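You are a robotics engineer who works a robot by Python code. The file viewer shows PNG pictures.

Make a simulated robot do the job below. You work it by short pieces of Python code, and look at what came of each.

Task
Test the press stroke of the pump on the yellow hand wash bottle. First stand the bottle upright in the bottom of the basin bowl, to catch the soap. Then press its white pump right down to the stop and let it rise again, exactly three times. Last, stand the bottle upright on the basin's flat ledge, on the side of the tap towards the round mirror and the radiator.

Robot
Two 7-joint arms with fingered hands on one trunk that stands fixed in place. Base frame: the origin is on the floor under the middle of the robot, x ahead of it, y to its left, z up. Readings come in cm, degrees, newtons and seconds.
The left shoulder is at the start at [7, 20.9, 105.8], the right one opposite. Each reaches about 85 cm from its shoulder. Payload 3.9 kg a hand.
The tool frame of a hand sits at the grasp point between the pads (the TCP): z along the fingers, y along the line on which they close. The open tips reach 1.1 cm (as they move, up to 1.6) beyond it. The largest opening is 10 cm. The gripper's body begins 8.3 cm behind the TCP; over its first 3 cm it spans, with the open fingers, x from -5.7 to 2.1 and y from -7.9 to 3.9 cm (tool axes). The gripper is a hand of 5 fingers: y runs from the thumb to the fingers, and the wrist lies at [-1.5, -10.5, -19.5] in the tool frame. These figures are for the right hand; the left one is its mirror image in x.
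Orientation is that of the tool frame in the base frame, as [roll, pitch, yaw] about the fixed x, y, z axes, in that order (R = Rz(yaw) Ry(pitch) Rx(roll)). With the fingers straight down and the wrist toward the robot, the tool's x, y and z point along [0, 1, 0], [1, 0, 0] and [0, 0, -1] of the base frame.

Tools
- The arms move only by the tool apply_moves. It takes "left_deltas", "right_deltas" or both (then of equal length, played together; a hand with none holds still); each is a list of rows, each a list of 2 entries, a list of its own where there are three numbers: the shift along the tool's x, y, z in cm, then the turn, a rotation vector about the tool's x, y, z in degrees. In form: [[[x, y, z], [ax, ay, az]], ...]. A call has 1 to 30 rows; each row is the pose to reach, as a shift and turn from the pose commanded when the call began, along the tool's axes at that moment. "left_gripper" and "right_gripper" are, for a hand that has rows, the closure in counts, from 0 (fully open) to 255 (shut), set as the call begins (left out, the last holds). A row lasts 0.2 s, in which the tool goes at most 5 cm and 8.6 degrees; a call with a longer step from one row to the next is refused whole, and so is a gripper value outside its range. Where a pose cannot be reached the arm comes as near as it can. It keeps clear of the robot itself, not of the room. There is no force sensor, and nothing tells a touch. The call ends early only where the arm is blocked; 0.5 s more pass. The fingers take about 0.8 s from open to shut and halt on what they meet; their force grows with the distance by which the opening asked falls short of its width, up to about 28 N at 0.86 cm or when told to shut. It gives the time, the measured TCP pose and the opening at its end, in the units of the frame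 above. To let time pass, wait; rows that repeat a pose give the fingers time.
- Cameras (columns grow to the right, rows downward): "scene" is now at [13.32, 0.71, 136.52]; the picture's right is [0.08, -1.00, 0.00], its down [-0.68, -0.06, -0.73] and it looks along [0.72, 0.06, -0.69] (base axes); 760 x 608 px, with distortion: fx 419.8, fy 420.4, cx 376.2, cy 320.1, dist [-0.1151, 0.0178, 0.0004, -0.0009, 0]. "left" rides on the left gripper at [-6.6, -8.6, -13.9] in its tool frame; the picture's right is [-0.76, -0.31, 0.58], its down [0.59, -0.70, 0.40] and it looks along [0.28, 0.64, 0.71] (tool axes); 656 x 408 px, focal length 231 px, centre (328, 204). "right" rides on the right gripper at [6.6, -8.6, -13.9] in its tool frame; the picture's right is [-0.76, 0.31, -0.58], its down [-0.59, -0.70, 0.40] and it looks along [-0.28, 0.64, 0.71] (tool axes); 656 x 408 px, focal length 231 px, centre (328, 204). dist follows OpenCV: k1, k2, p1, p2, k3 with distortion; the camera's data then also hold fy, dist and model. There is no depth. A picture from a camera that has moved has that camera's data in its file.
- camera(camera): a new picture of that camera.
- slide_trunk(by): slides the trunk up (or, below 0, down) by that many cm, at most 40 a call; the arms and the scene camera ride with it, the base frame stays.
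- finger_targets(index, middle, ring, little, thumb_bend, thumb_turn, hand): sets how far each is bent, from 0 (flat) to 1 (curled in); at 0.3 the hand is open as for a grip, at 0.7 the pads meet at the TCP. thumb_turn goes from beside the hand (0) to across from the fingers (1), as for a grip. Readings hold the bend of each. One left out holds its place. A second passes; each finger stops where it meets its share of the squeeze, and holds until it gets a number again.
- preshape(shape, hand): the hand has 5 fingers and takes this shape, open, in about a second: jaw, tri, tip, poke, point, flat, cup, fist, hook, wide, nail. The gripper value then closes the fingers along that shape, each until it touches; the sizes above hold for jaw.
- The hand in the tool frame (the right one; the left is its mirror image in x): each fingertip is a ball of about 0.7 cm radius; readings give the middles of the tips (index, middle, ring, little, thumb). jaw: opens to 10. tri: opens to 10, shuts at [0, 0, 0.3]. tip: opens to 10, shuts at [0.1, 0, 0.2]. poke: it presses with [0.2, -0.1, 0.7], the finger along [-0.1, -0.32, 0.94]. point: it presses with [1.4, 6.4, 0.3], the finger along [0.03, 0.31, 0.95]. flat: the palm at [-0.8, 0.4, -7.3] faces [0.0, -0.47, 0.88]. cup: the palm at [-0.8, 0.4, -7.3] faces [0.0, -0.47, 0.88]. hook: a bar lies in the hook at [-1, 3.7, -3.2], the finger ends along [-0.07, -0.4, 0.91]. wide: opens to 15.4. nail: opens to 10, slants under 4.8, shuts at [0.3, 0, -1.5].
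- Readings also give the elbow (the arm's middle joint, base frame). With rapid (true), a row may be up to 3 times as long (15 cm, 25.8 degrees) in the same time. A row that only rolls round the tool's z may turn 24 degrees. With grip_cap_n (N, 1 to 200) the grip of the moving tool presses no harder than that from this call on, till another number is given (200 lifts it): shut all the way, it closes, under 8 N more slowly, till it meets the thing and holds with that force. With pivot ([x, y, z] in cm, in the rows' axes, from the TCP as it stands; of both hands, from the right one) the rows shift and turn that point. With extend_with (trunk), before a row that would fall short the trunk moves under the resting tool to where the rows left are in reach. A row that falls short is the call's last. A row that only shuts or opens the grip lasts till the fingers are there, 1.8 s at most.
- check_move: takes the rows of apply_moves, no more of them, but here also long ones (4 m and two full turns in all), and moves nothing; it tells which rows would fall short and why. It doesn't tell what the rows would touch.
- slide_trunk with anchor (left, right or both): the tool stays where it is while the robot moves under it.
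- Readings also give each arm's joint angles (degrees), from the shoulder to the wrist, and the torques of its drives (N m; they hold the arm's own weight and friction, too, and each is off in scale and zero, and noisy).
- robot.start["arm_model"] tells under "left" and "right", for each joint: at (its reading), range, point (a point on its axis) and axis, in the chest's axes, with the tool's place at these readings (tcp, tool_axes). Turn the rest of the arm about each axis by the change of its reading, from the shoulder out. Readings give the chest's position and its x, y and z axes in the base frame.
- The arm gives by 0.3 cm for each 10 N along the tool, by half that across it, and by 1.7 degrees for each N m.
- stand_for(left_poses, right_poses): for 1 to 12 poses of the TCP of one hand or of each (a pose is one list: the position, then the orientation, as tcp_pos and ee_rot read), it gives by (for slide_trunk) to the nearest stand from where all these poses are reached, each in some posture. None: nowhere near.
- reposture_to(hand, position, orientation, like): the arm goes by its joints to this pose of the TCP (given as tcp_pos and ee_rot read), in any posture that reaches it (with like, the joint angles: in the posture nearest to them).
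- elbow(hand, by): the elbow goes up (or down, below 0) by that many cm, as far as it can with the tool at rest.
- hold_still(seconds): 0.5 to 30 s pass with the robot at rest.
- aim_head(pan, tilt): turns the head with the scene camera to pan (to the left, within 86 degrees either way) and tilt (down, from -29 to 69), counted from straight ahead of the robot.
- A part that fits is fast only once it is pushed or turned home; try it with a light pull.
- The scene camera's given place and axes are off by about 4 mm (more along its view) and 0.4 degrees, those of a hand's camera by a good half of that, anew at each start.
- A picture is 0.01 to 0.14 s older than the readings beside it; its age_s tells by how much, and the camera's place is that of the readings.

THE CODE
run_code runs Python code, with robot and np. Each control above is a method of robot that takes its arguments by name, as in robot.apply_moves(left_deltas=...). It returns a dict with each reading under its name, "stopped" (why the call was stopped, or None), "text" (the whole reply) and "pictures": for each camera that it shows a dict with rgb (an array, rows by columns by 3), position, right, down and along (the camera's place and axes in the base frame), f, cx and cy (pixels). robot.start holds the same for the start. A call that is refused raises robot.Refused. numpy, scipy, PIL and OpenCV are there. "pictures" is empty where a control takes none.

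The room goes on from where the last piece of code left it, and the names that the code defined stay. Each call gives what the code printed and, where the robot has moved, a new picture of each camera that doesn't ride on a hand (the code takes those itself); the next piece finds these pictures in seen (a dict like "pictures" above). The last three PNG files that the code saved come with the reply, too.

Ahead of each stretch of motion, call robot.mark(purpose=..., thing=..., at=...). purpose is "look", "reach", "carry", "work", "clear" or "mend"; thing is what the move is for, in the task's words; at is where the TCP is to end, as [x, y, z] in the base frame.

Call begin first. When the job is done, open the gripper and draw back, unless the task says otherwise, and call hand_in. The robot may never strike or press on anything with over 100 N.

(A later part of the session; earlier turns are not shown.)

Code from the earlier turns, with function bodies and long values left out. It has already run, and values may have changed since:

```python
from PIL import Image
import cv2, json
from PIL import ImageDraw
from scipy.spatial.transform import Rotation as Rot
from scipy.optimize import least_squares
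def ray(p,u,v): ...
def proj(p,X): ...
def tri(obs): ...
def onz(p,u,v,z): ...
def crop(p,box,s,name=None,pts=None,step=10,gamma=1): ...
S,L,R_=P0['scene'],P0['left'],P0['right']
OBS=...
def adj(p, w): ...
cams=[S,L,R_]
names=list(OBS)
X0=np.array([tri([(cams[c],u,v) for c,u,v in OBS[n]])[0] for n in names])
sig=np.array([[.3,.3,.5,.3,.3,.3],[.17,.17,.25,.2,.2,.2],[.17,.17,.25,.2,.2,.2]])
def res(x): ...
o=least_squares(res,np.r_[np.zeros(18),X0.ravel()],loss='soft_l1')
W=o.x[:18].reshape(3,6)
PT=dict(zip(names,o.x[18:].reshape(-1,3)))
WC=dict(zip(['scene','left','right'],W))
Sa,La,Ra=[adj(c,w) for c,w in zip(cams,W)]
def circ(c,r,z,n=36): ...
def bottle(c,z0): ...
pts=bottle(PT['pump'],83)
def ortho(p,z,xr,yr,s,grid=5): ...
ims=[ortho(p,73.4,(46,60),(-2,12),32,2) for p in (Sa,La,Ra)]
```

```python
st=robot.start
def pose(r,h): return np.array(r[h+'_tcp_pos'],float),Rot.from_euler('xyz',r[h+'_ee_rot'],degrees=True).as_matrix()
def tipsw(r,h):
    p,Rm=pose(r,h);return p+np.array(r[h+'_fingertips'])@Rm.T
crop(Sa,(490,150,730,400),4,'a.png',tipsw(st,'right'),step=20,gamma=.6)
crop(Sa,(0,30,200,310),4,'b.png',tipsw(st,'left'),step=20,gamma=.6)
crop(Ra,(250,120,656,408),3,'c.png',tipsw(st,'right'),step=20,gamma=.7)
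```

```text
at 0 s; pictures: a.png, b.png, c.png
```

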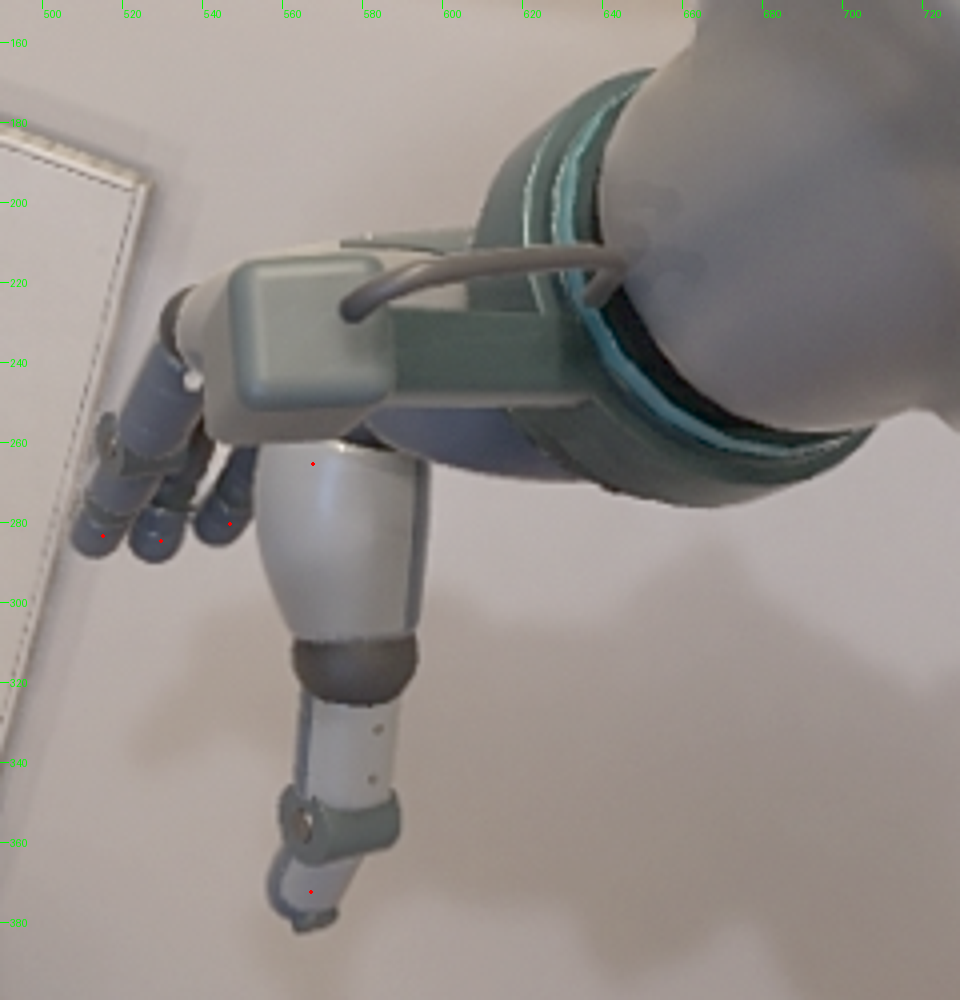

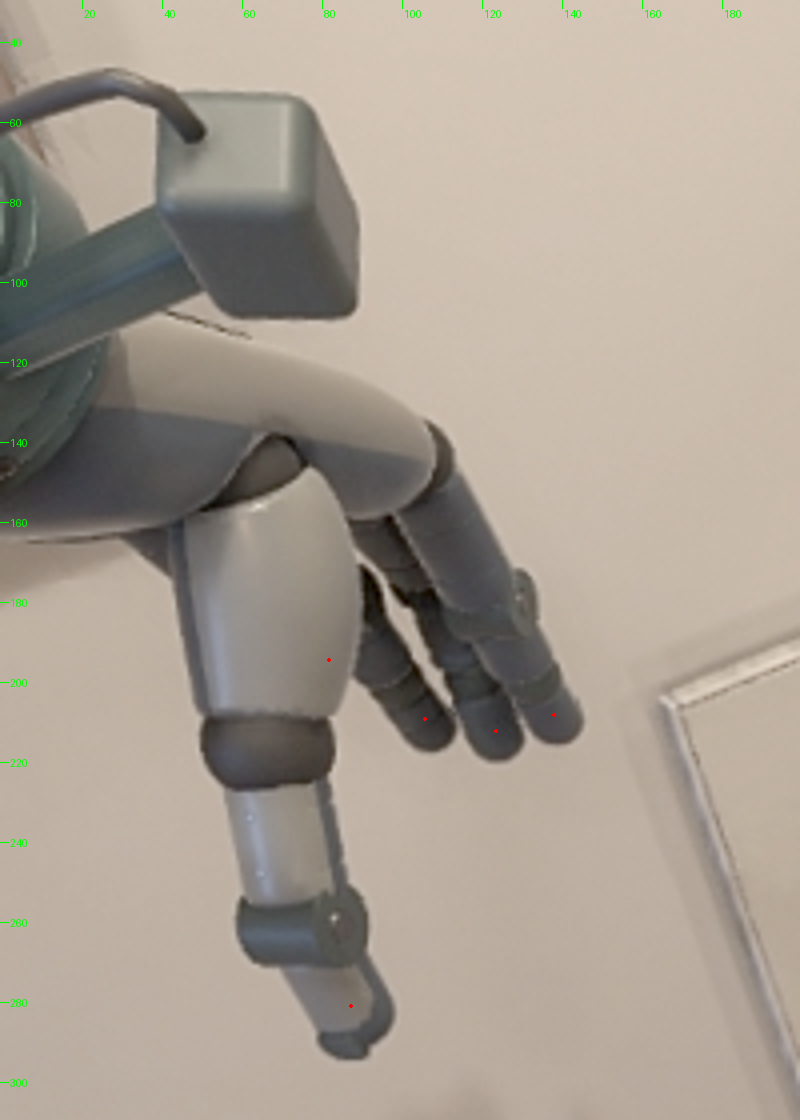

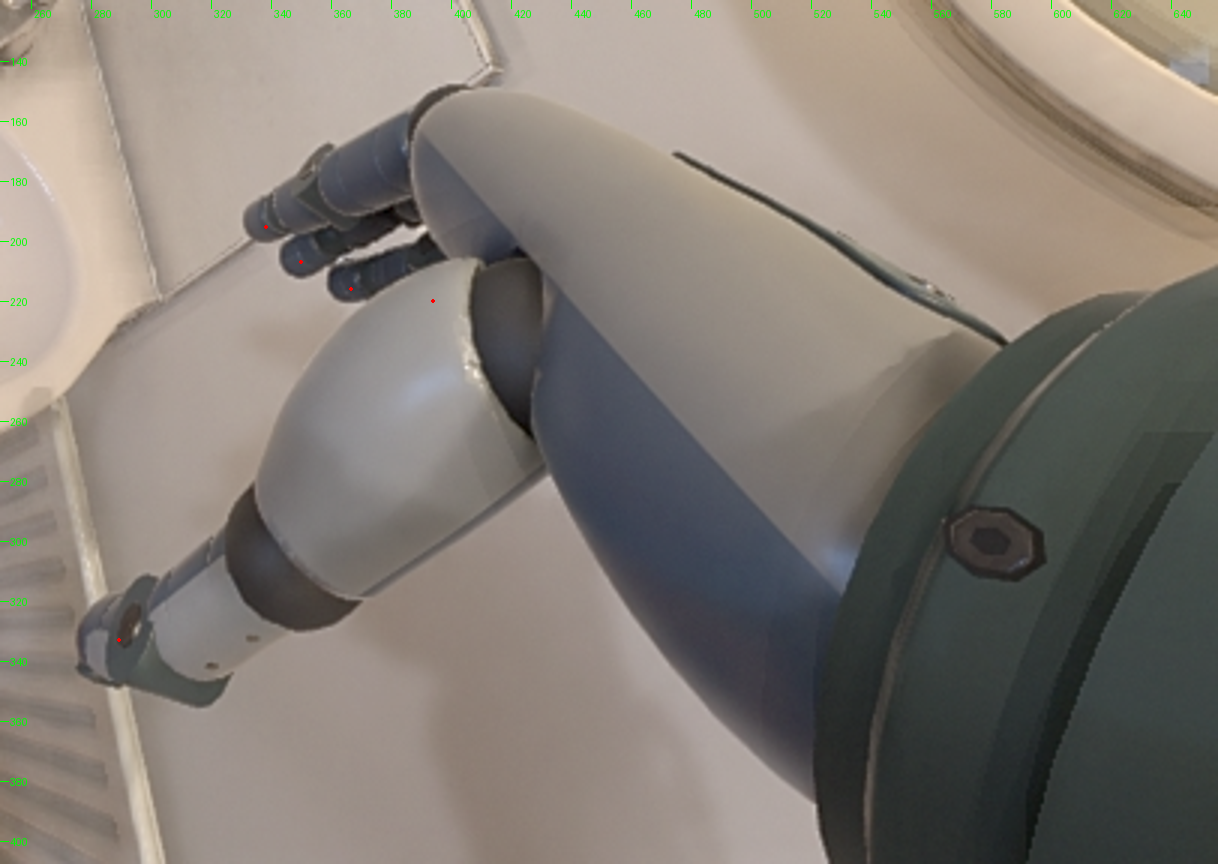

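```python
def intool(cam,r,h):
    p,Rm=pose(r,h);q=dict(cam)
    Mx=np.diag([-1,1,1]) if h=='left' else np.eye(3)
    q['position']=Mx@Rm.T@(cam['position']-p)
    for k in('right','down','along'): q[k]=Mx@Rm.T@cam[k]
    return q
A_,B_,C_=intool(Sa,st,'right'),intool(Sa,st,'left'),intool(Ra,st,'right')
for n,o in {'thumbIP':[(574,355),(75,260),(306,333)],'thumbMCP':[(578,311),(66,212),(350,304)],'thumbbase':[(575,255),(64,155),(428,235)],
 'idxMCP':[(541,231),(101,146),(405,168)],'idxPIP':[(524,261),(121,181),(362,182)],'thumbend':[(568,380),(85,291),(278,341)]}.items():
    print(n,tri([(c,)+uv for c,uv in zip((A_,B_,C_),o)]))
def Rg(d,pitch,roll=0):
    d=np.radians(d);p=np.radians(pitch)
    f=np.array([np.cos(d),np.sin(d),0]);up=np.array([0,0,1.])
    z=f*np.cos(p)-up*np.sin(p);x=f*np.sin(p)+up*np.cos(p)
    return np.stack([x,np.cross(z,x),z],1)@Rot.from_euler('z',roll,degrees=True).as_matrix()
def eul(Rm): return Rot.from_matrix(Rm).as_euler('xyz',degrees=True).round(2).tolist()
def rows_from(p0,R0,poses):
    return [[(R0.T@(p-p0)).round(3).tolist(),np.degrees(Rot.from_matrix(R0.T@Rm).as_rotvec()).round(3).tolist()] for p,Rm in poses]
p0,R0=pose(st,'right')
seq=[(np.array([56,13,98.]),Rg(45,50)),(np.array([62.7,20.4,90.6]),Rg(45,50)),(np.array([52.9,5.4,95]),Rg(45,50)),(np.array([52.9,5.4,81.2]),Rg(45,50)),(np.array([52.9,5.4,81.2]),Rg(0,50)),(np.array([52.9,5.4,95]),Rg(0,50)),(np.array([67.8,-.7,90.7]),Rg(-10,50))]
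print(robot.check_move(right_deltas=rows_from(p0,R0,seq)))
```

```text
thumbIP (array([ 0.07, -5.84, -1.82]), [[1.0, 0.3], [1.0, -0.3], [-0.0, -0.2]])
thumbMCP (array([ 0.45, -4.73, -5.35]), [[1.5, 1.2], [0.5, -0.9], [-0.6, -1.6]])
thumbbase (array([ 0.54, -2.23, -8.78]), [[3.5, -0.9], [-1.2, -2.3], [-10.0, -1.9]])
idxMCP (array([ 0.12,  4.21, -6.86]), [[2.0, -0.9], [0.7, -0.2], [-2.2, -0.1]])
idxPIP (array([ 0.6 ,  4.77, -3.29]), [[1.8, -0.5], [2.5, -0.5], [-0.3, 1.3]])
thumbend (array([ 0.06, -6.4 ,  0.71]), [[-0.4, 1.4], [2.1, -1.1], [2.6, 2.0]])
{'stopped': None, 'text': 'every row is in reach\nright fingertips at the last pose, as now bent (base frame): [[67.4, -6.2, 91.1], [66.4, -6.2, 89.7], [64.8, -5.9, 89.0], [62.4, -5.1, 89.6], [69.1, 5.0, 90.5]]', 'every row is in reach': '', 'right fingertips at the last pose, as now bent (base frame)': [[67.4, -6.2, 91.1], [66.4, -6.2, 89.7], [64.8, -5.9, 89.0], [62.4, -5.1, 89.6], [69.1, 5.0, 90.5]], 'pictures': {}}
at 0 s; pictures: scene
```

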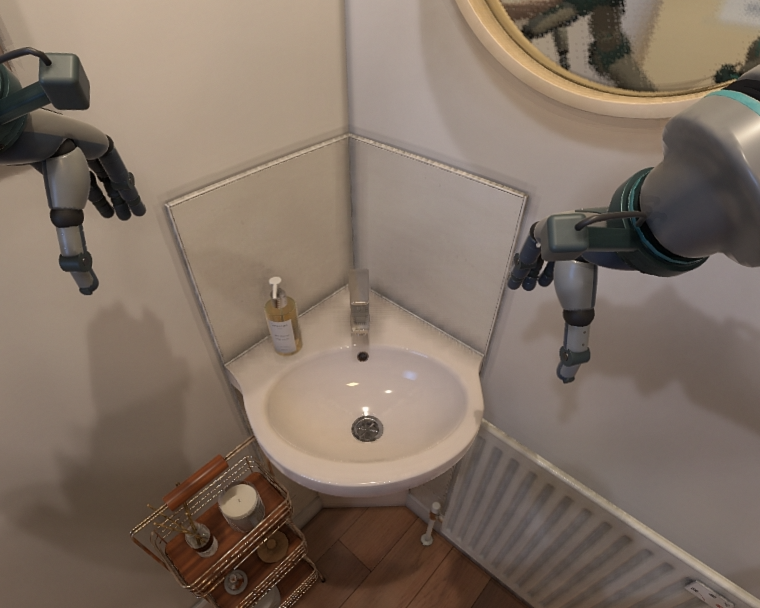

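```python
from scipy.interpolate import CubicSpline
from scipy.spatial.transform import RotationSpline
CMD=list(pose(st,'right'))
def path(wps,v=3.5,w=7.0,start=None,nmin=2,ease=0.8):
    p0,R0=start if start is not None else CMD
    Ps=np.array([p0]+[np.array(a,float) for a,b in wps]);Rs=Rot.from_matrix(np.array([R0]+[b for a,b in wps]))
    seg=[max(np.linalg.norm(Ps[i+1]-Ps[i])/v,np.degrees((Rs[i].inv()*Rs[i+1]).magnitude())/w,1e-3) for i in range(len(wps))]
    t=np.r_[0,np.cumsum(seg)];cs=CubicSpline(t,Ps,bc_type='natural')
    rv=CubicSpline(t,(Rs[0].inv()*Rs).as_rotvec(),bc_type='natural')
    n=max(nmin,int(np.ceil(t[-1])))
    while True:
        u=np.arange(n+1)/n
        uu=np.linspace(0,1,401);sp=np.clip(np.minimum(uu/0.2,(1-uu)/0.3),0,1)*ease+(1-ease);cum=np.r_[0,np.cumsum((sp[1:]+sp[:-1])/2)];s=np.interp(u,uu,cum/cum[-1])*t[-1]
        P=cs(s);Q=Rs[0]*Rot.from_rotvec(rv(s))
        if np.linalg.norm(np.diff(P,axis=0),axis=1).max()<=min(4.9,v*1.1) and np.degrees((Q[:-1].inv()*Q[1:]).magnitude()).max()<=min(8.4,w*1.1): break
        n+=1
    return [(P[i],Q[i].as_matrix()) for i in range(1,n+1)]
LOG=[]
def rep(r):
    p,Rm=pose(r,'right')
    print('t',r['time'],'stopped',r['stopped'],'tcp',p,'err',(p-CMD[0]).round(2),'rot err',np.degrees(Rot.from_matrix(Rm@CMD[1].T).as_rotvec()).round(2))
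    print('width',r['right_width'],'bend',r['right_bend'],'tips',r['right_fingertips'])
    print('elbow',r['right_elbow'],'q',r['right_joint angles'],'tau',r['right_joint torques'],'chest',r['chest position'])
def go(poses,**kw):
    global last
    r=robot.apply_moves(right_deltas=rows_from(CMD[0],CMD[1],poses),**kw)
    CMD[0],CMD[1]=np.array(poses[-1][0],float),poses[-1][1];last=r;LOG.append(r);rep(r)
    if r['stopped'] or 'short' in r['text']: print(r['text'])
    return r
def chk(poses): print(len(poses),robot.check_move(right_deltas=rows_from(CMD[0],CMD[1],poses))['text'])
def snap(cs=('scene','left','right')):
    return {c:adj(robot.camera(camera=c)['pictures'][c],WC[c]) for c in cs}
B0=np.array([62.7,20.4]);ZL=82.9
G1=Rg(45,43)
pre=np.array([57.8,15.5,96.3])
ps=path([((50.5,3.5,104.5),Rg(68,61)),(pre,G1)],v=4,w=7.5)
chk(ps)
robot.mark(purpose='reach',thing='yellow hand wash bottle',at=[62.8,20.5,90.1])
r=go(ps,right_gripper=32)
P1=snap()
pts=np.vstack([bottle(B0,83),tipsw(r,'right')])
crop(P1['right'],(150,60,500,380),4,'a.png',pts,step=20)
crop(P1['left'],(300,60,656,340),3,'b.png',pts,step=20)
```

```text
12 every row is in reach
right fingertips at the last pose, as now bent (base frame): [[62.1, 11.9, 96.8], [61.6, 11.2, 95.3], [60.6, 10.1, 94.3], [58.5, 8.6, 94.6], [53.9, 19.8, 96.1]]
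t 2.9 stopped None tcp [57.95 15.38 96.41] err [ 0.15 -0.12  0.11] rot err [-0.1  -0.1   0.15]
width 8.91 bend [0.35, 0.35, 0.35, 0.36, 0.34, 0.98] tips [[0.6, 4.97, 0.24], [-1.1, 5.07, 0.38], [-2.75, 5.07, 0.14], [-4.29, 4.82, -1.83], [0.01, -5.16, 0.32]]
elbow [33.5, -19.99, 117.5] q [115.1, 4.0, 72.0, 95.8, 28.2, 91.2, -44.8] tau [13.08, 2.55, 7.87, -2.92, -1.11, -0.22, 0.04] chest [-0.06, 0.02, 105.9]
at 3 s; pictures: scene, a.png, b.png
```

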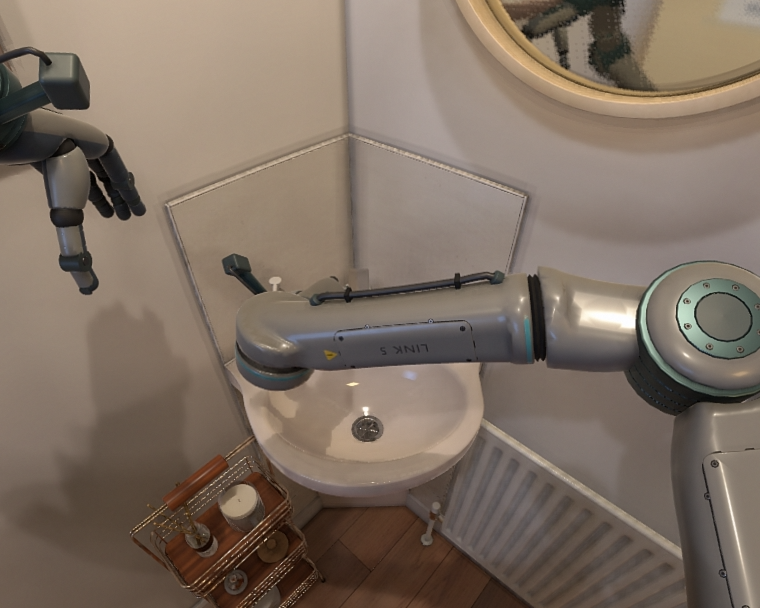

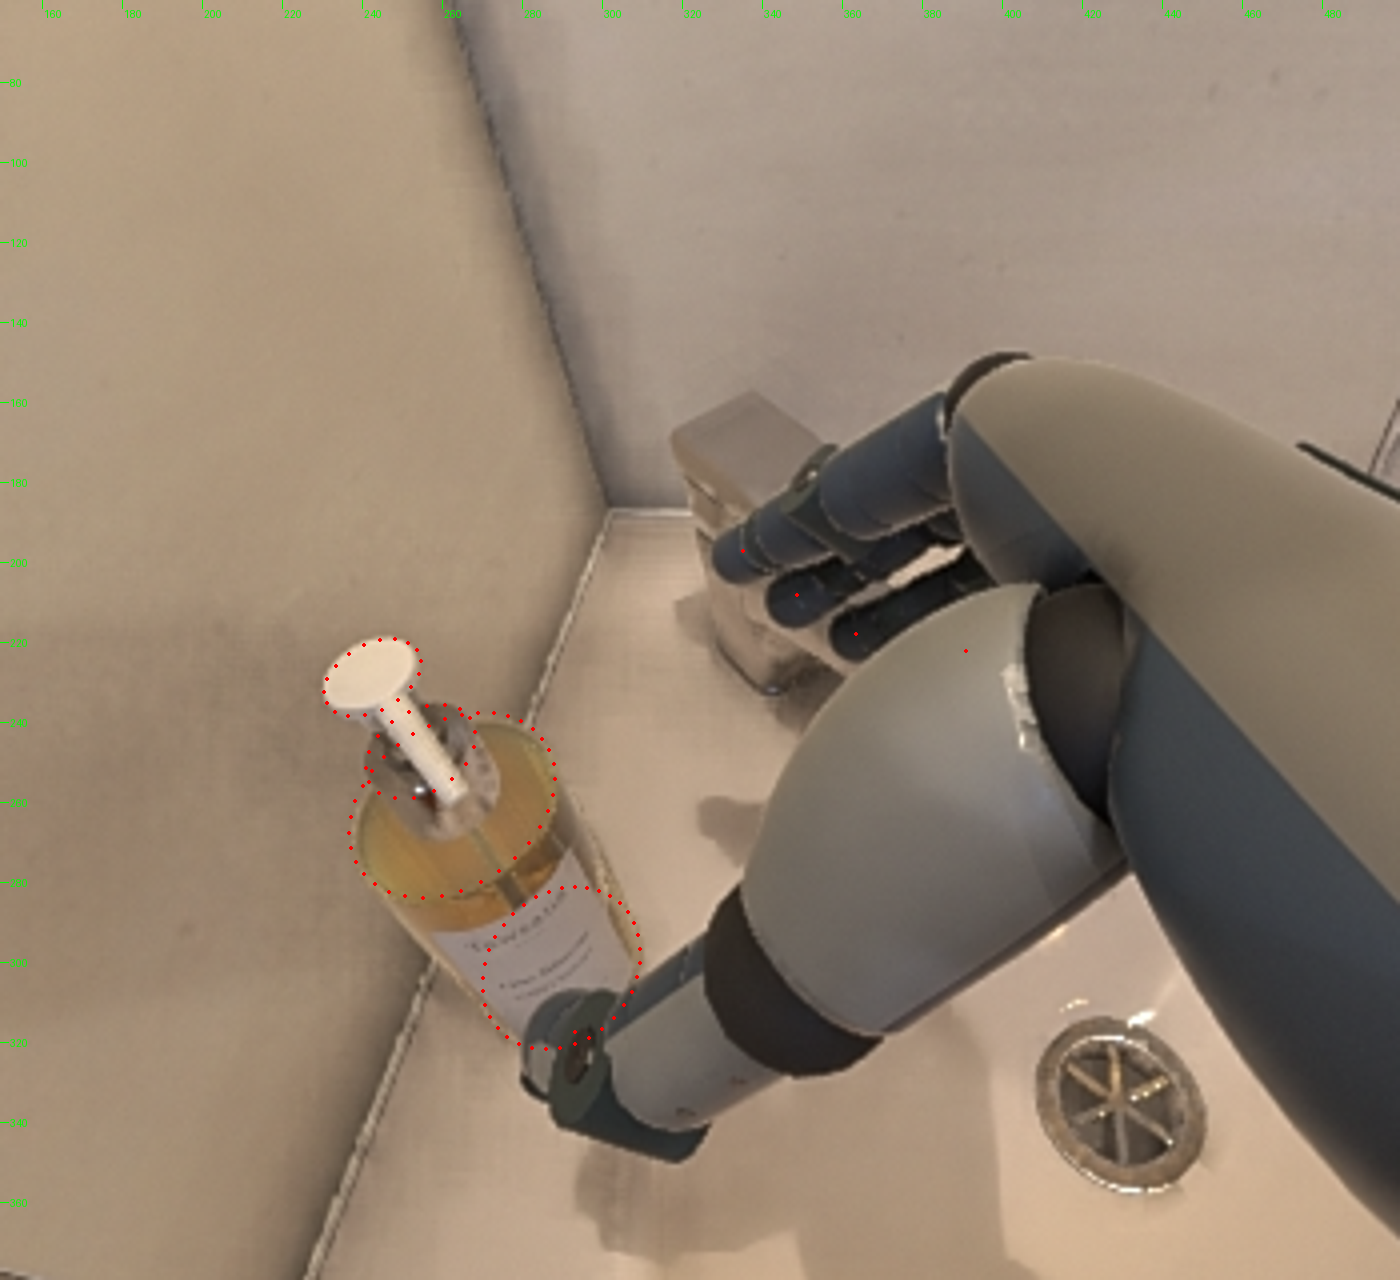

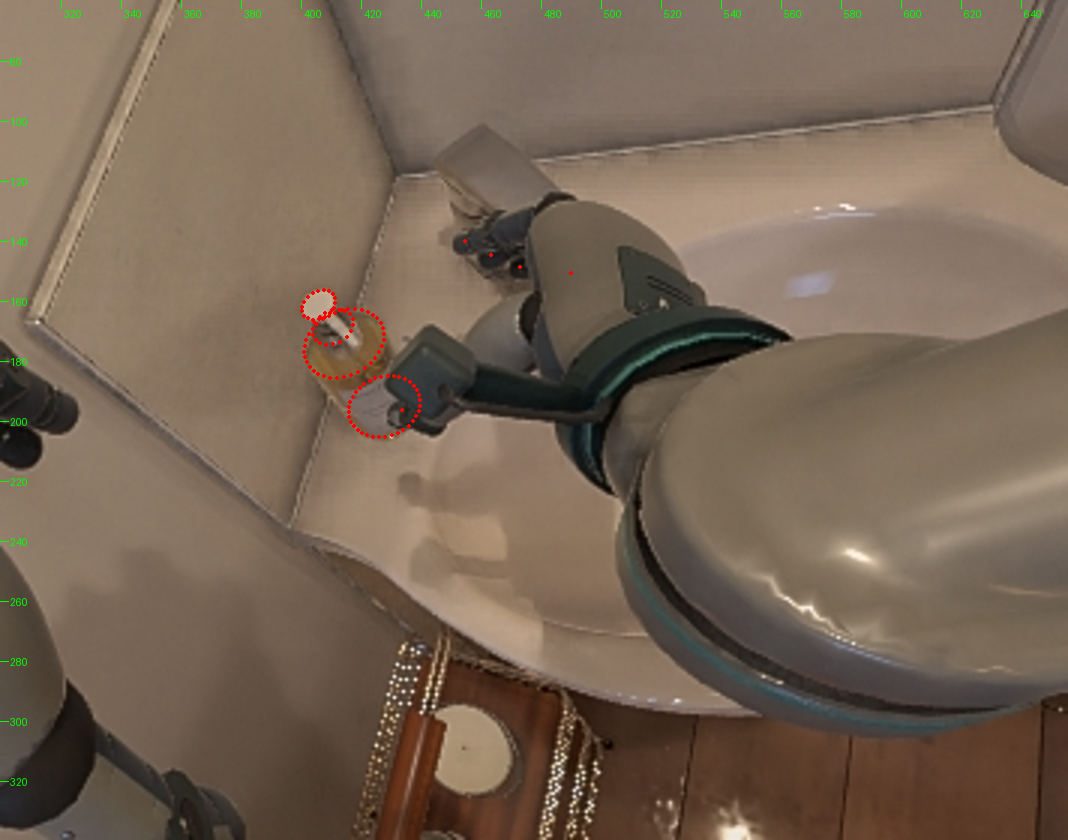

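```python
gp=np.array([62.75,20.6,90.0])
ps=path([((60.7,18.5,93.3),G1),(gp,G1)],v=2.0)
r=go(ps)
P2=snap(('right','left'))
pts=np.vstack([bottle(B0,83),tipsw(r,'right')])
crop(P2['right'],(200,100,500,380),4,'a.png',pts,step=20)
```

```text
t 4.5 stopped None tcp [62.91 20.71 90.07] err [0.16 0.11 0.07] rot err [-0.24  0.04  0.25]
width 8.91 bend [0.35, 0.35, 0.35, 0.36, 0.34, 0.98] tips [[0.6, 4.97, 0.24], [-1.1, 5.07, 0.38], [-2.75, 5.07, 0.14], [-4.29, 4.82, -1.83], [0.01, -5.16, 0.32]]
elbow [34.73, -13.59, 111.61] q [104.0, -8.9, 68.7, 73.6, 26.5, 83.0, -44.9] tau [13.92, 0.94, 6.75, -3.28, -1.16, -0.25, 0.14] chest [-0.06, 0.02, 105.9]
at 5 s; pictures: scene, a.png
```

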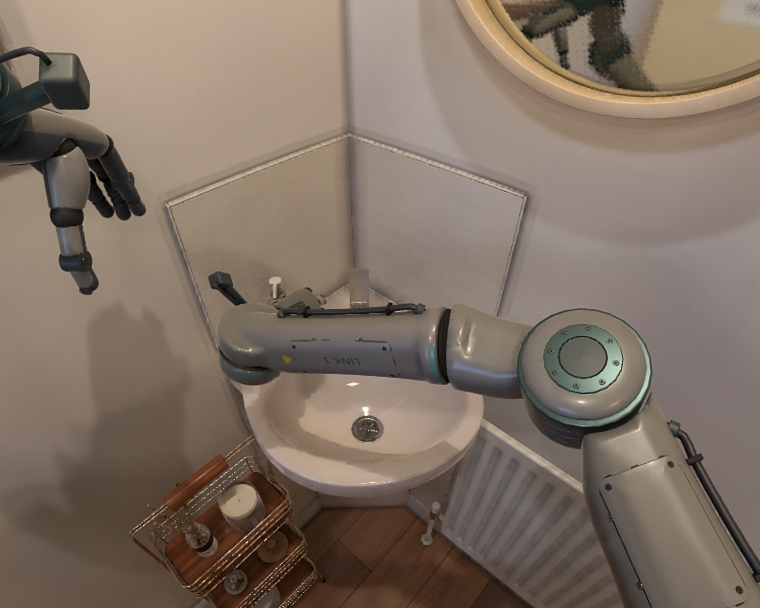

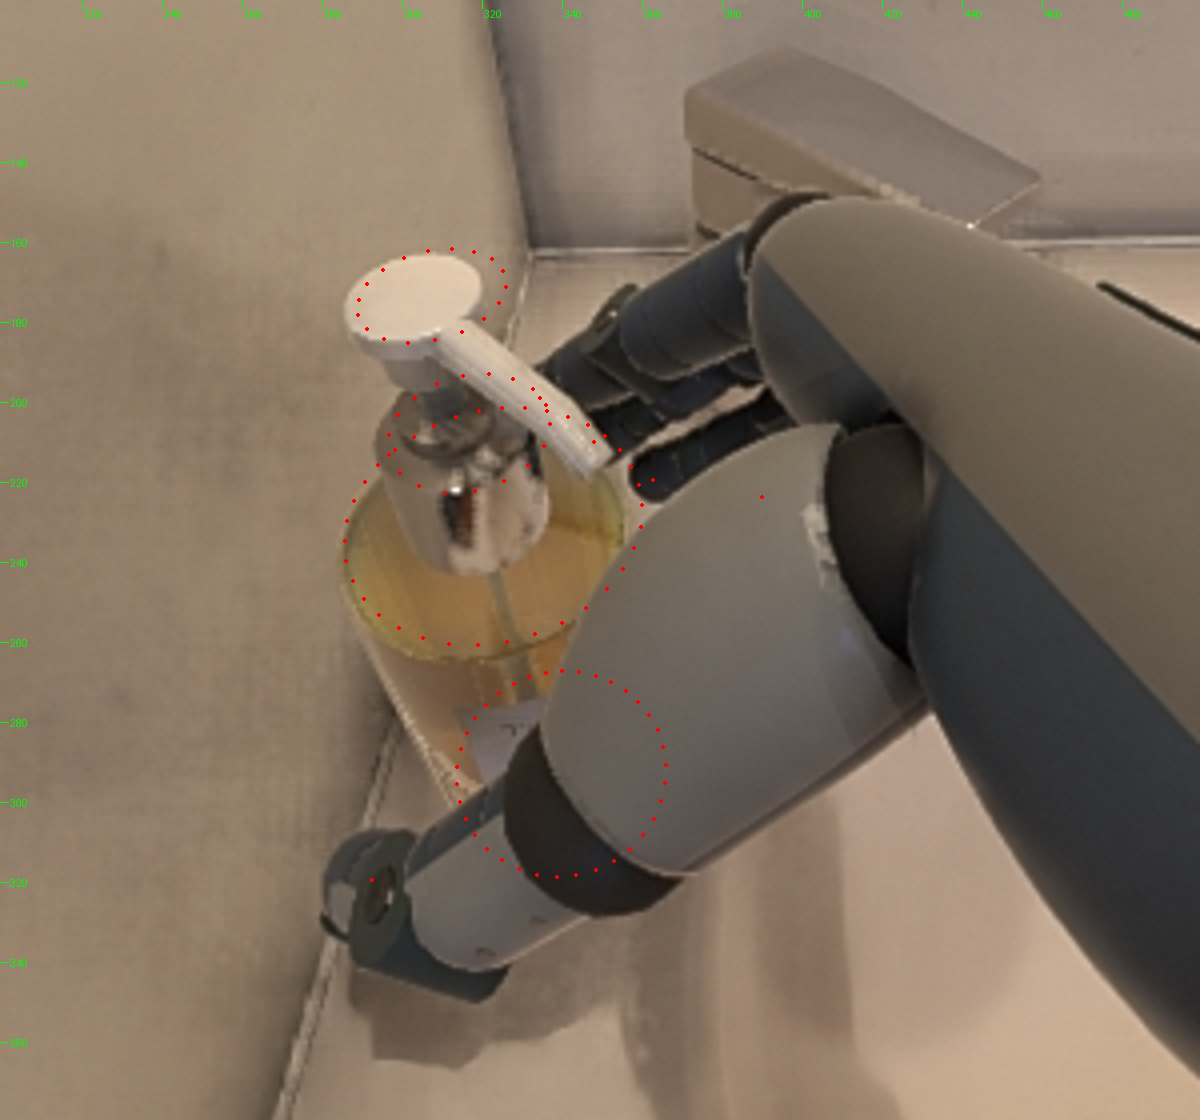

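```python
print(tri([(Sa,274.6,279.9),(La,405.4,161.0),(Ra,192.4,36.7),(P1['right'],242.2,227.6),(P2['right'],302.5,173.3)]))
r=go([tuple(CMD)],right_gripper=255,grip_cap_n=15)
P3=snap(('right','left','scene'))
pts=np.vstack([tipsw(r,'right')])
crop(P3['right'],(200,100,500,380),4,'a.png',pts,step=20)
```

```text
(array([62.87, 20.5 , 97.05]), [[-0.2, 0.1], [-0.5, -0.1], [0.2, 0.5], [-0.8, 0.5], [2.1, -0.7]])
t 7.4 stopped None tcp [62.91 20.68 90.11] err [0.16 0.08 0.11] rot err [-0.22 -0.08  0.28]
width 4.37 bend [0.52, 0.51, 0.56, 0.56, 0.53, 1.0] tips [[0.63, 3.05, 0.42], [-1.11, 2.92, 0.39], [-2.7, 2.54, 0.0], [-4.21, 2.66, -1.23], [-0.02, -3.05, 0.29]]
elbow [34.66, -13.29, 111.56] q [104.0, -8.9, 68.7, 73.6, 26.4, 83.0, -44.8] tau [14.85, 1.39, 7.11, -2.36, -1.0, -0.21, 0.12] chest [-0.06, -0.0, 105.9]
at 7 s; pictures: scene, a.png
```

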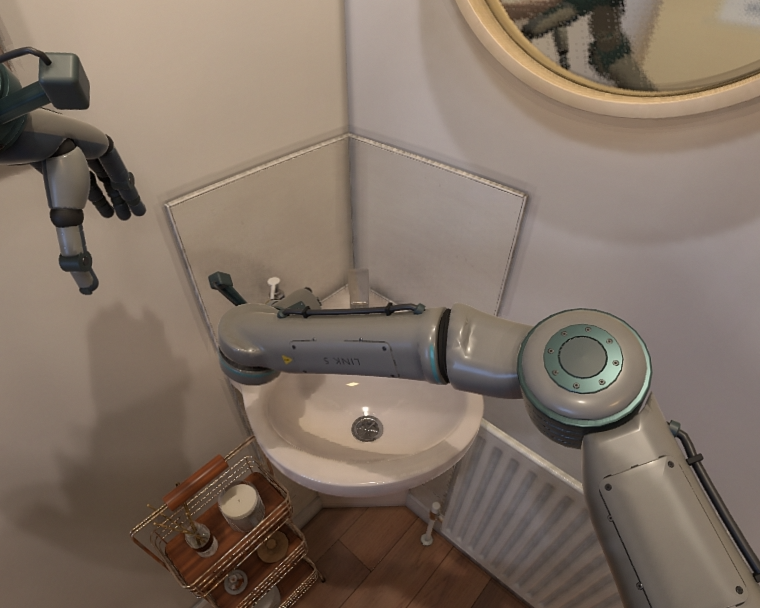

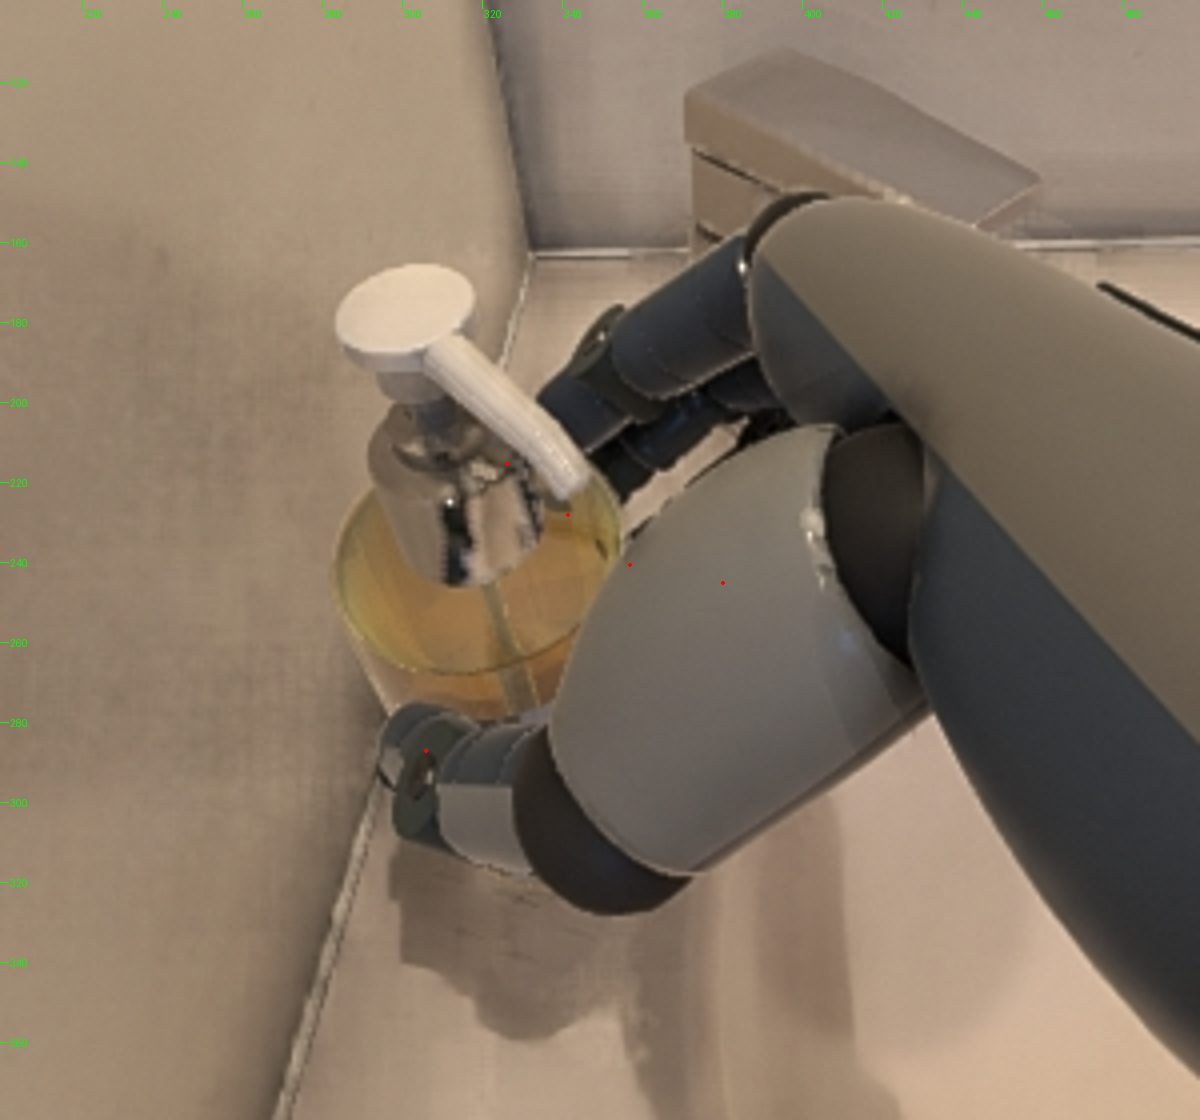

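```python
top_b=onz(P2['right'],302.5,173.3,97.1);top_a=onz(P3['right'],300.5,176.3,97.1);print(top_b,top_a)
p,Rm=pose(last,'right')
axis_now=np.array([62.85,20.5])+(top_a-top_b)[:2];print(axis_now)
base_t=Rm.T@(np.r_[axis_now,ZL]-p);up_t=Rm.T@[0,0,1.];print(base_t,up_t)
DR=np.array([52.95,5.42,73.4])
G2=Rg(65,43)
tgt=DR-G2@base_t;print(tgt)
ps=path([((62.1,20.0,92.3),G1),((56.3,14.8,93.0),Rg(52,43)),((53.2,7.0,88.0),Rg(63,43)),(tgt+[0,0,2.2],G2)],v=3.0)
for a,b in ps: print(a.round(1))
chk(ps)
robot.mark(purpose='carry',thing='yellow hand wash bottle, to the bottom of the basin bowl',at=tgt.round(1).tolist())
r=go(ps)
P4=snap()
p,Rm=pose(r,'right');bb=p+Rm@base_t;print(bb)
pts=np.vstack([bottle(bb,bb[2]),circ(DR,2.8,DR[2])])
crop(P4['right'],(200,100,500,380),4,'a.png',pts,step=20)
crop(P4['left'],(430,100,630,300),5,'b.png',pts,step=20)
crop(P4['scene'],(280,300,480,500),5,'c.png',pts,step=20)
```

```text
[62.83 20.63 97.1 ] [62.69 20.78 97.1 ]
[62.71 20.65]
[-5.37487296 -0.14679788  4.80772202] [ 0.73016228  0.0035776  -0.68326441]
[53.1462294   5.49346193 80.60979177]
[62.6 20.4 91. ]
[61.9 19.9 92.6]
[60.3 18.6 93.6]
[58.1 16.7 93.5]
[56.  14.4 92.9]
[54.6 12.  91.9]
[53.7  9.7 90.7]
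[53.3  7.8 89.1]
[53.1  6.5 87. ]
[53.1  5.9 85.1]
[53.1  5.6 83.7]
[53.1  5.5 82.8]
12 every row is in reach
right fingertips at the last pose, as now bent (base frame): [[56.3, 4.9, 83.0], [55.8, 3.8, 81.8], [54.7, 2.8, 80.9], [54.1, 1.0, 80.6], [50.6, 7.0, 82.6]]
t 10.3 stopped None tcp [53.01  5.52 82.85] err [-0.14  0.03  0.04] rot err [ 0.09 -0.04  0.  ]
width 4.38 bend [0.52, 0.51, 0.56, 0.56, 0.54, 1.0] tips [[0.63, 3.05, 0.42], [-1.12, 3.06, 0.32], [-2.78, 2.5, -0.05], [-4.21, 2.66, -1.23], [0.03, -2.87, 0.29]]
elbow [32.72, -33.44, 110.79] q [103.6, 31.2, 58.4, 120.9, 2.8, 68.2, -34.7] tau [13.0, -1.01, 8.83, -0.73, -1.4, -0.01, 0.19] chest [-0.03, 0.03, 105.88]
[52.81908869  5.45794276 75.63995827]
at 10 s; pictures: scene, a.png, b.png, c.png
```

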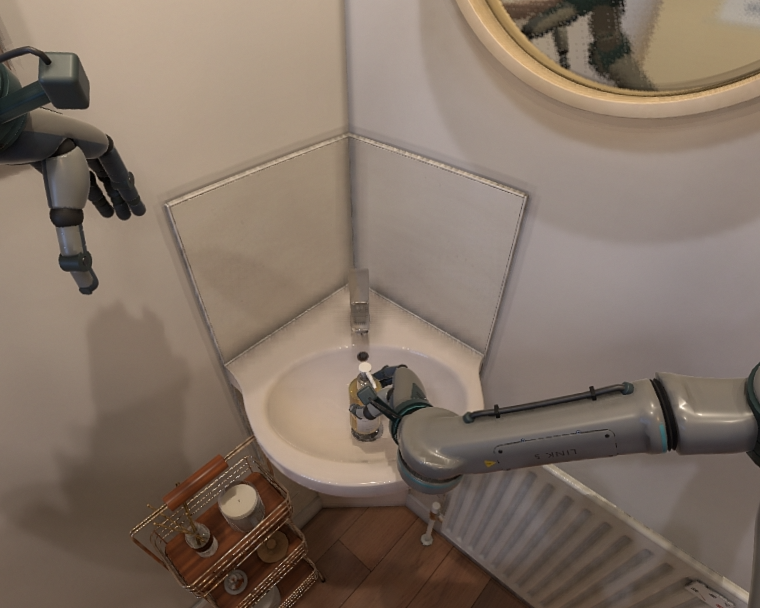

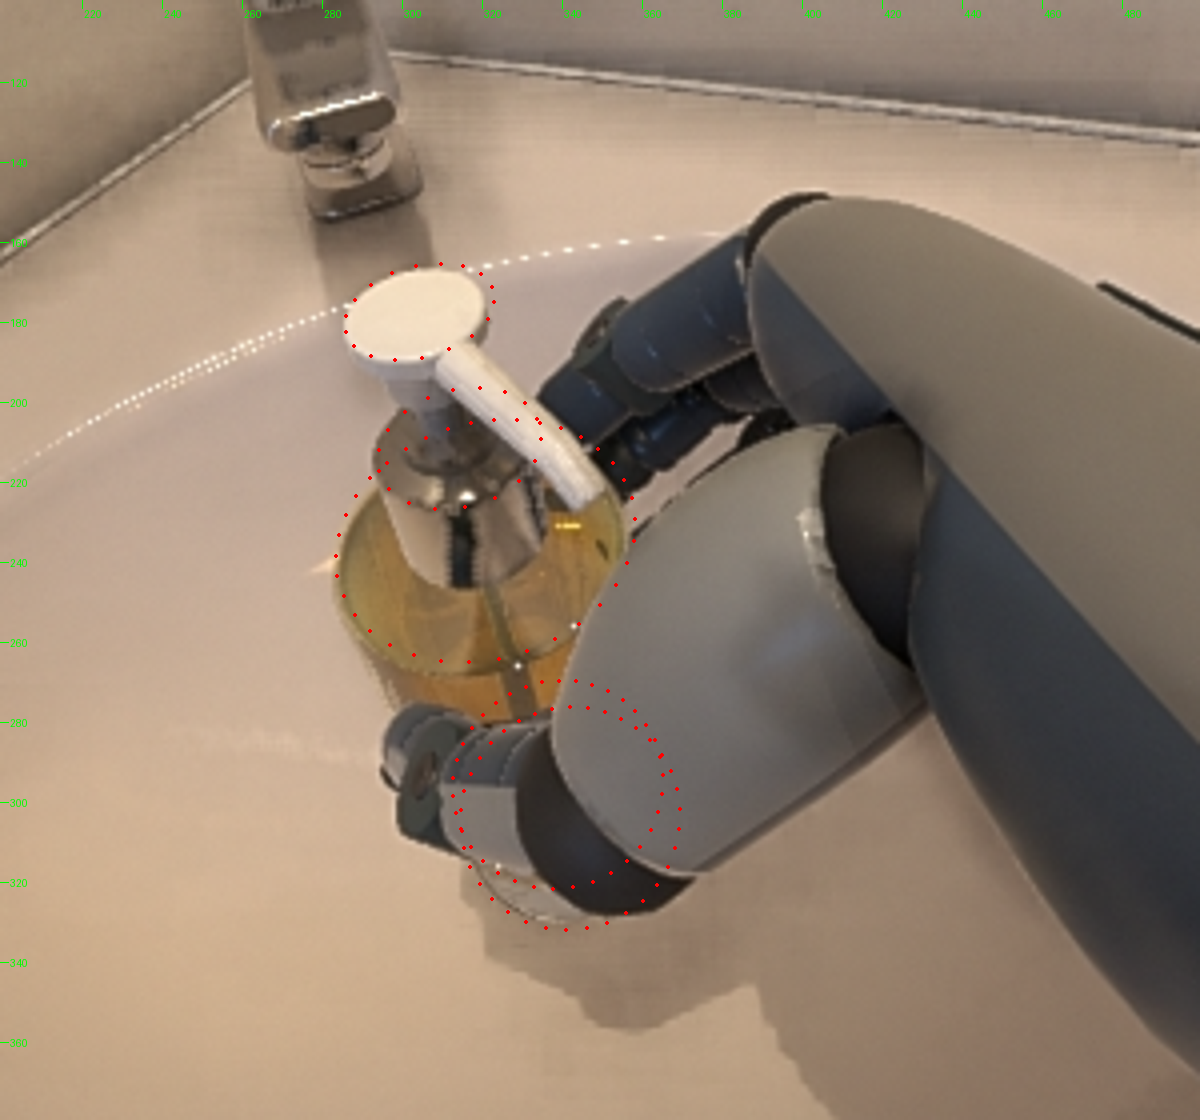

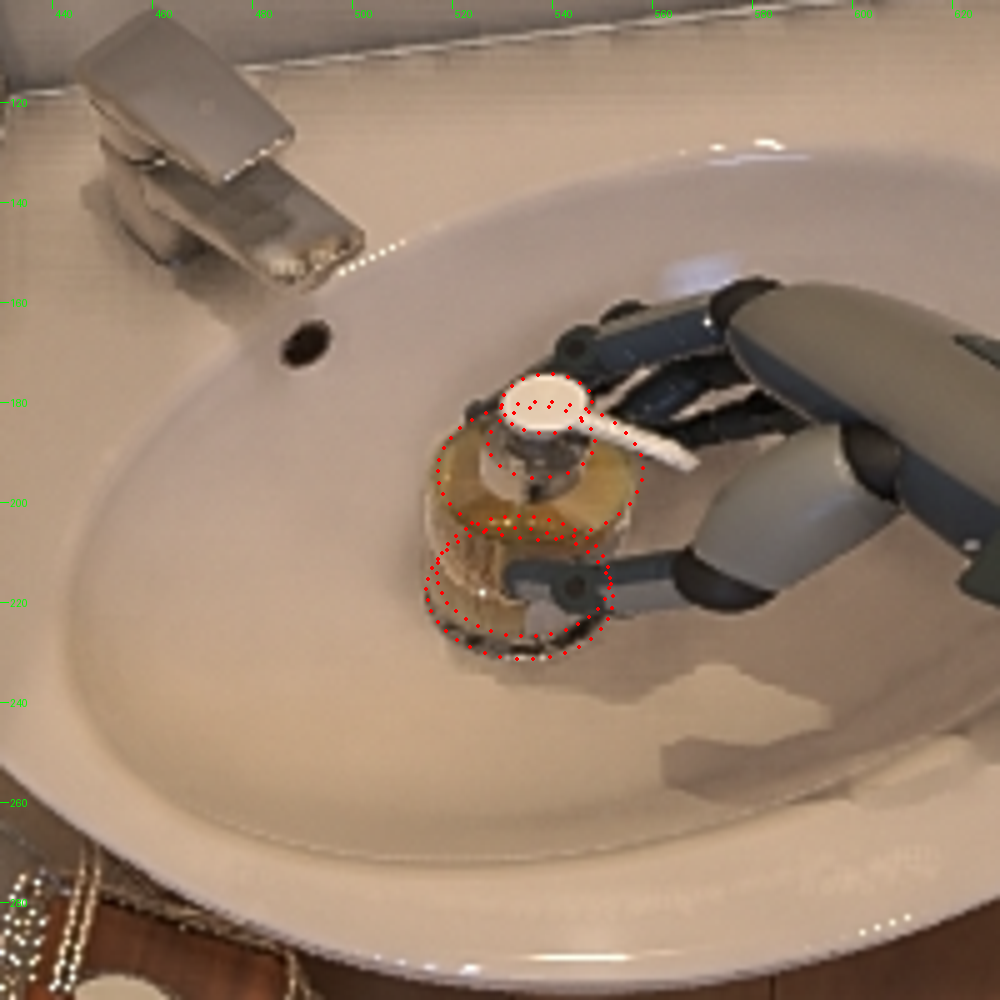

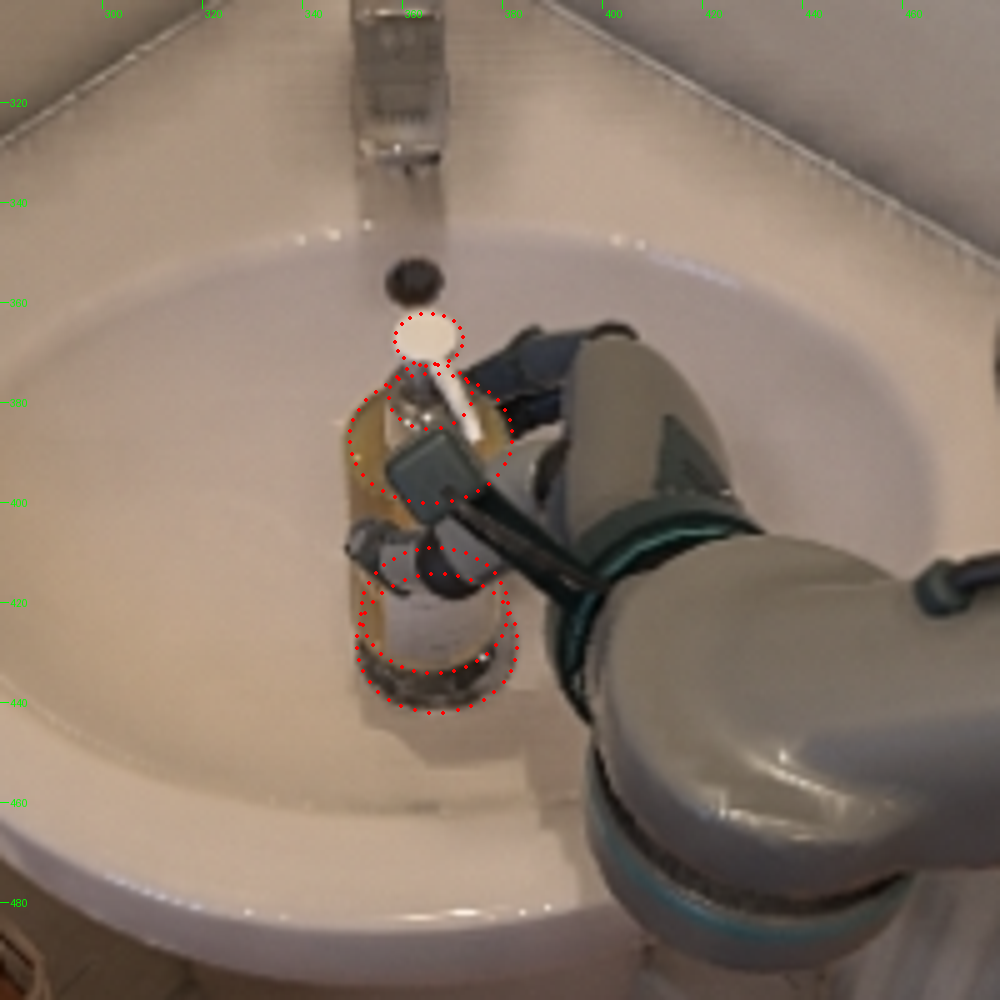

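```python
nR=np.array([-0.79,0.613,0]);pR=np.array([62.9,-14,0]);nL=np.array([-0.6,-0.8,0]);pL=np.array([56.9,29.9,0])
def onplane(p,u,v,n,q):
    o,d=ray(p,u,v);return (o+d*((q-o)@n)/(d@n)).round(1)
print('mirror',[onplane(Sa,u,v,nR,pR) for u,v in[(470,25),(540,90),(640,117),(700,112)]])
t2=tgt+[0.1,-0.08,-0.1]
r=go([(t2+[0,0,1.3],G2),(t2+[0,0,.6],G2),(t2+[0,0,.2],G2),(t2,G2)])
P5=snap()
p,Rm=pose(r,'right');bb=p+Rm@base_t;print(bb)
pts=np.vstack([bottle(bb,bb[2]),circ(DR,2.8,DR[2])])
crop(P5['right'],(200,100,500,380),4,'a.png',pts,step=20)
crop(P5['left'],(480,160,600,260),8,'b.png',pts,step=20)
crop(P5['scene'],(320,350,430,460),8,'c.png',pts,step=20)
```

```text
mirror [array([ 69.6,  -5.3, 130.6]), array([ 63.6, -13.1, 125.3]), array([ 56.9, -21.8, 125.2]), array([ 53.8, -25.7, 127. ])]
t 11.3 stopped None tcp [53.37  5.51 80.69] err [0.12 0.1  0.18] rot err [ 0.09 -0.04 -0.  ]
width 4.38 bend [0.52, 0.51, 0.56, 0.56, 0.54, 1.0] tips [[0.63, 3.05, 0.42], [-1.12, 3.06, 0.32], [-2.78, 2.5, -0.05], [-4.21, 2.66, -1.23], [0.03, -2.87, 0.29]]
elbow [33.09, -33.3, 108.71] q [100.4, 30.6, 57.7, 119.1, -0.6, 68.0, -33.5] tau [12.83, -0.74, 8.7, 0.3, -1.28, 0.07, 0.22] chest [0.06, -0.0, 105.63]
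[53.17908869  5.44794276 73.47995827]
at 11 s; pictures: scene, a.png, b.png, c.png
```

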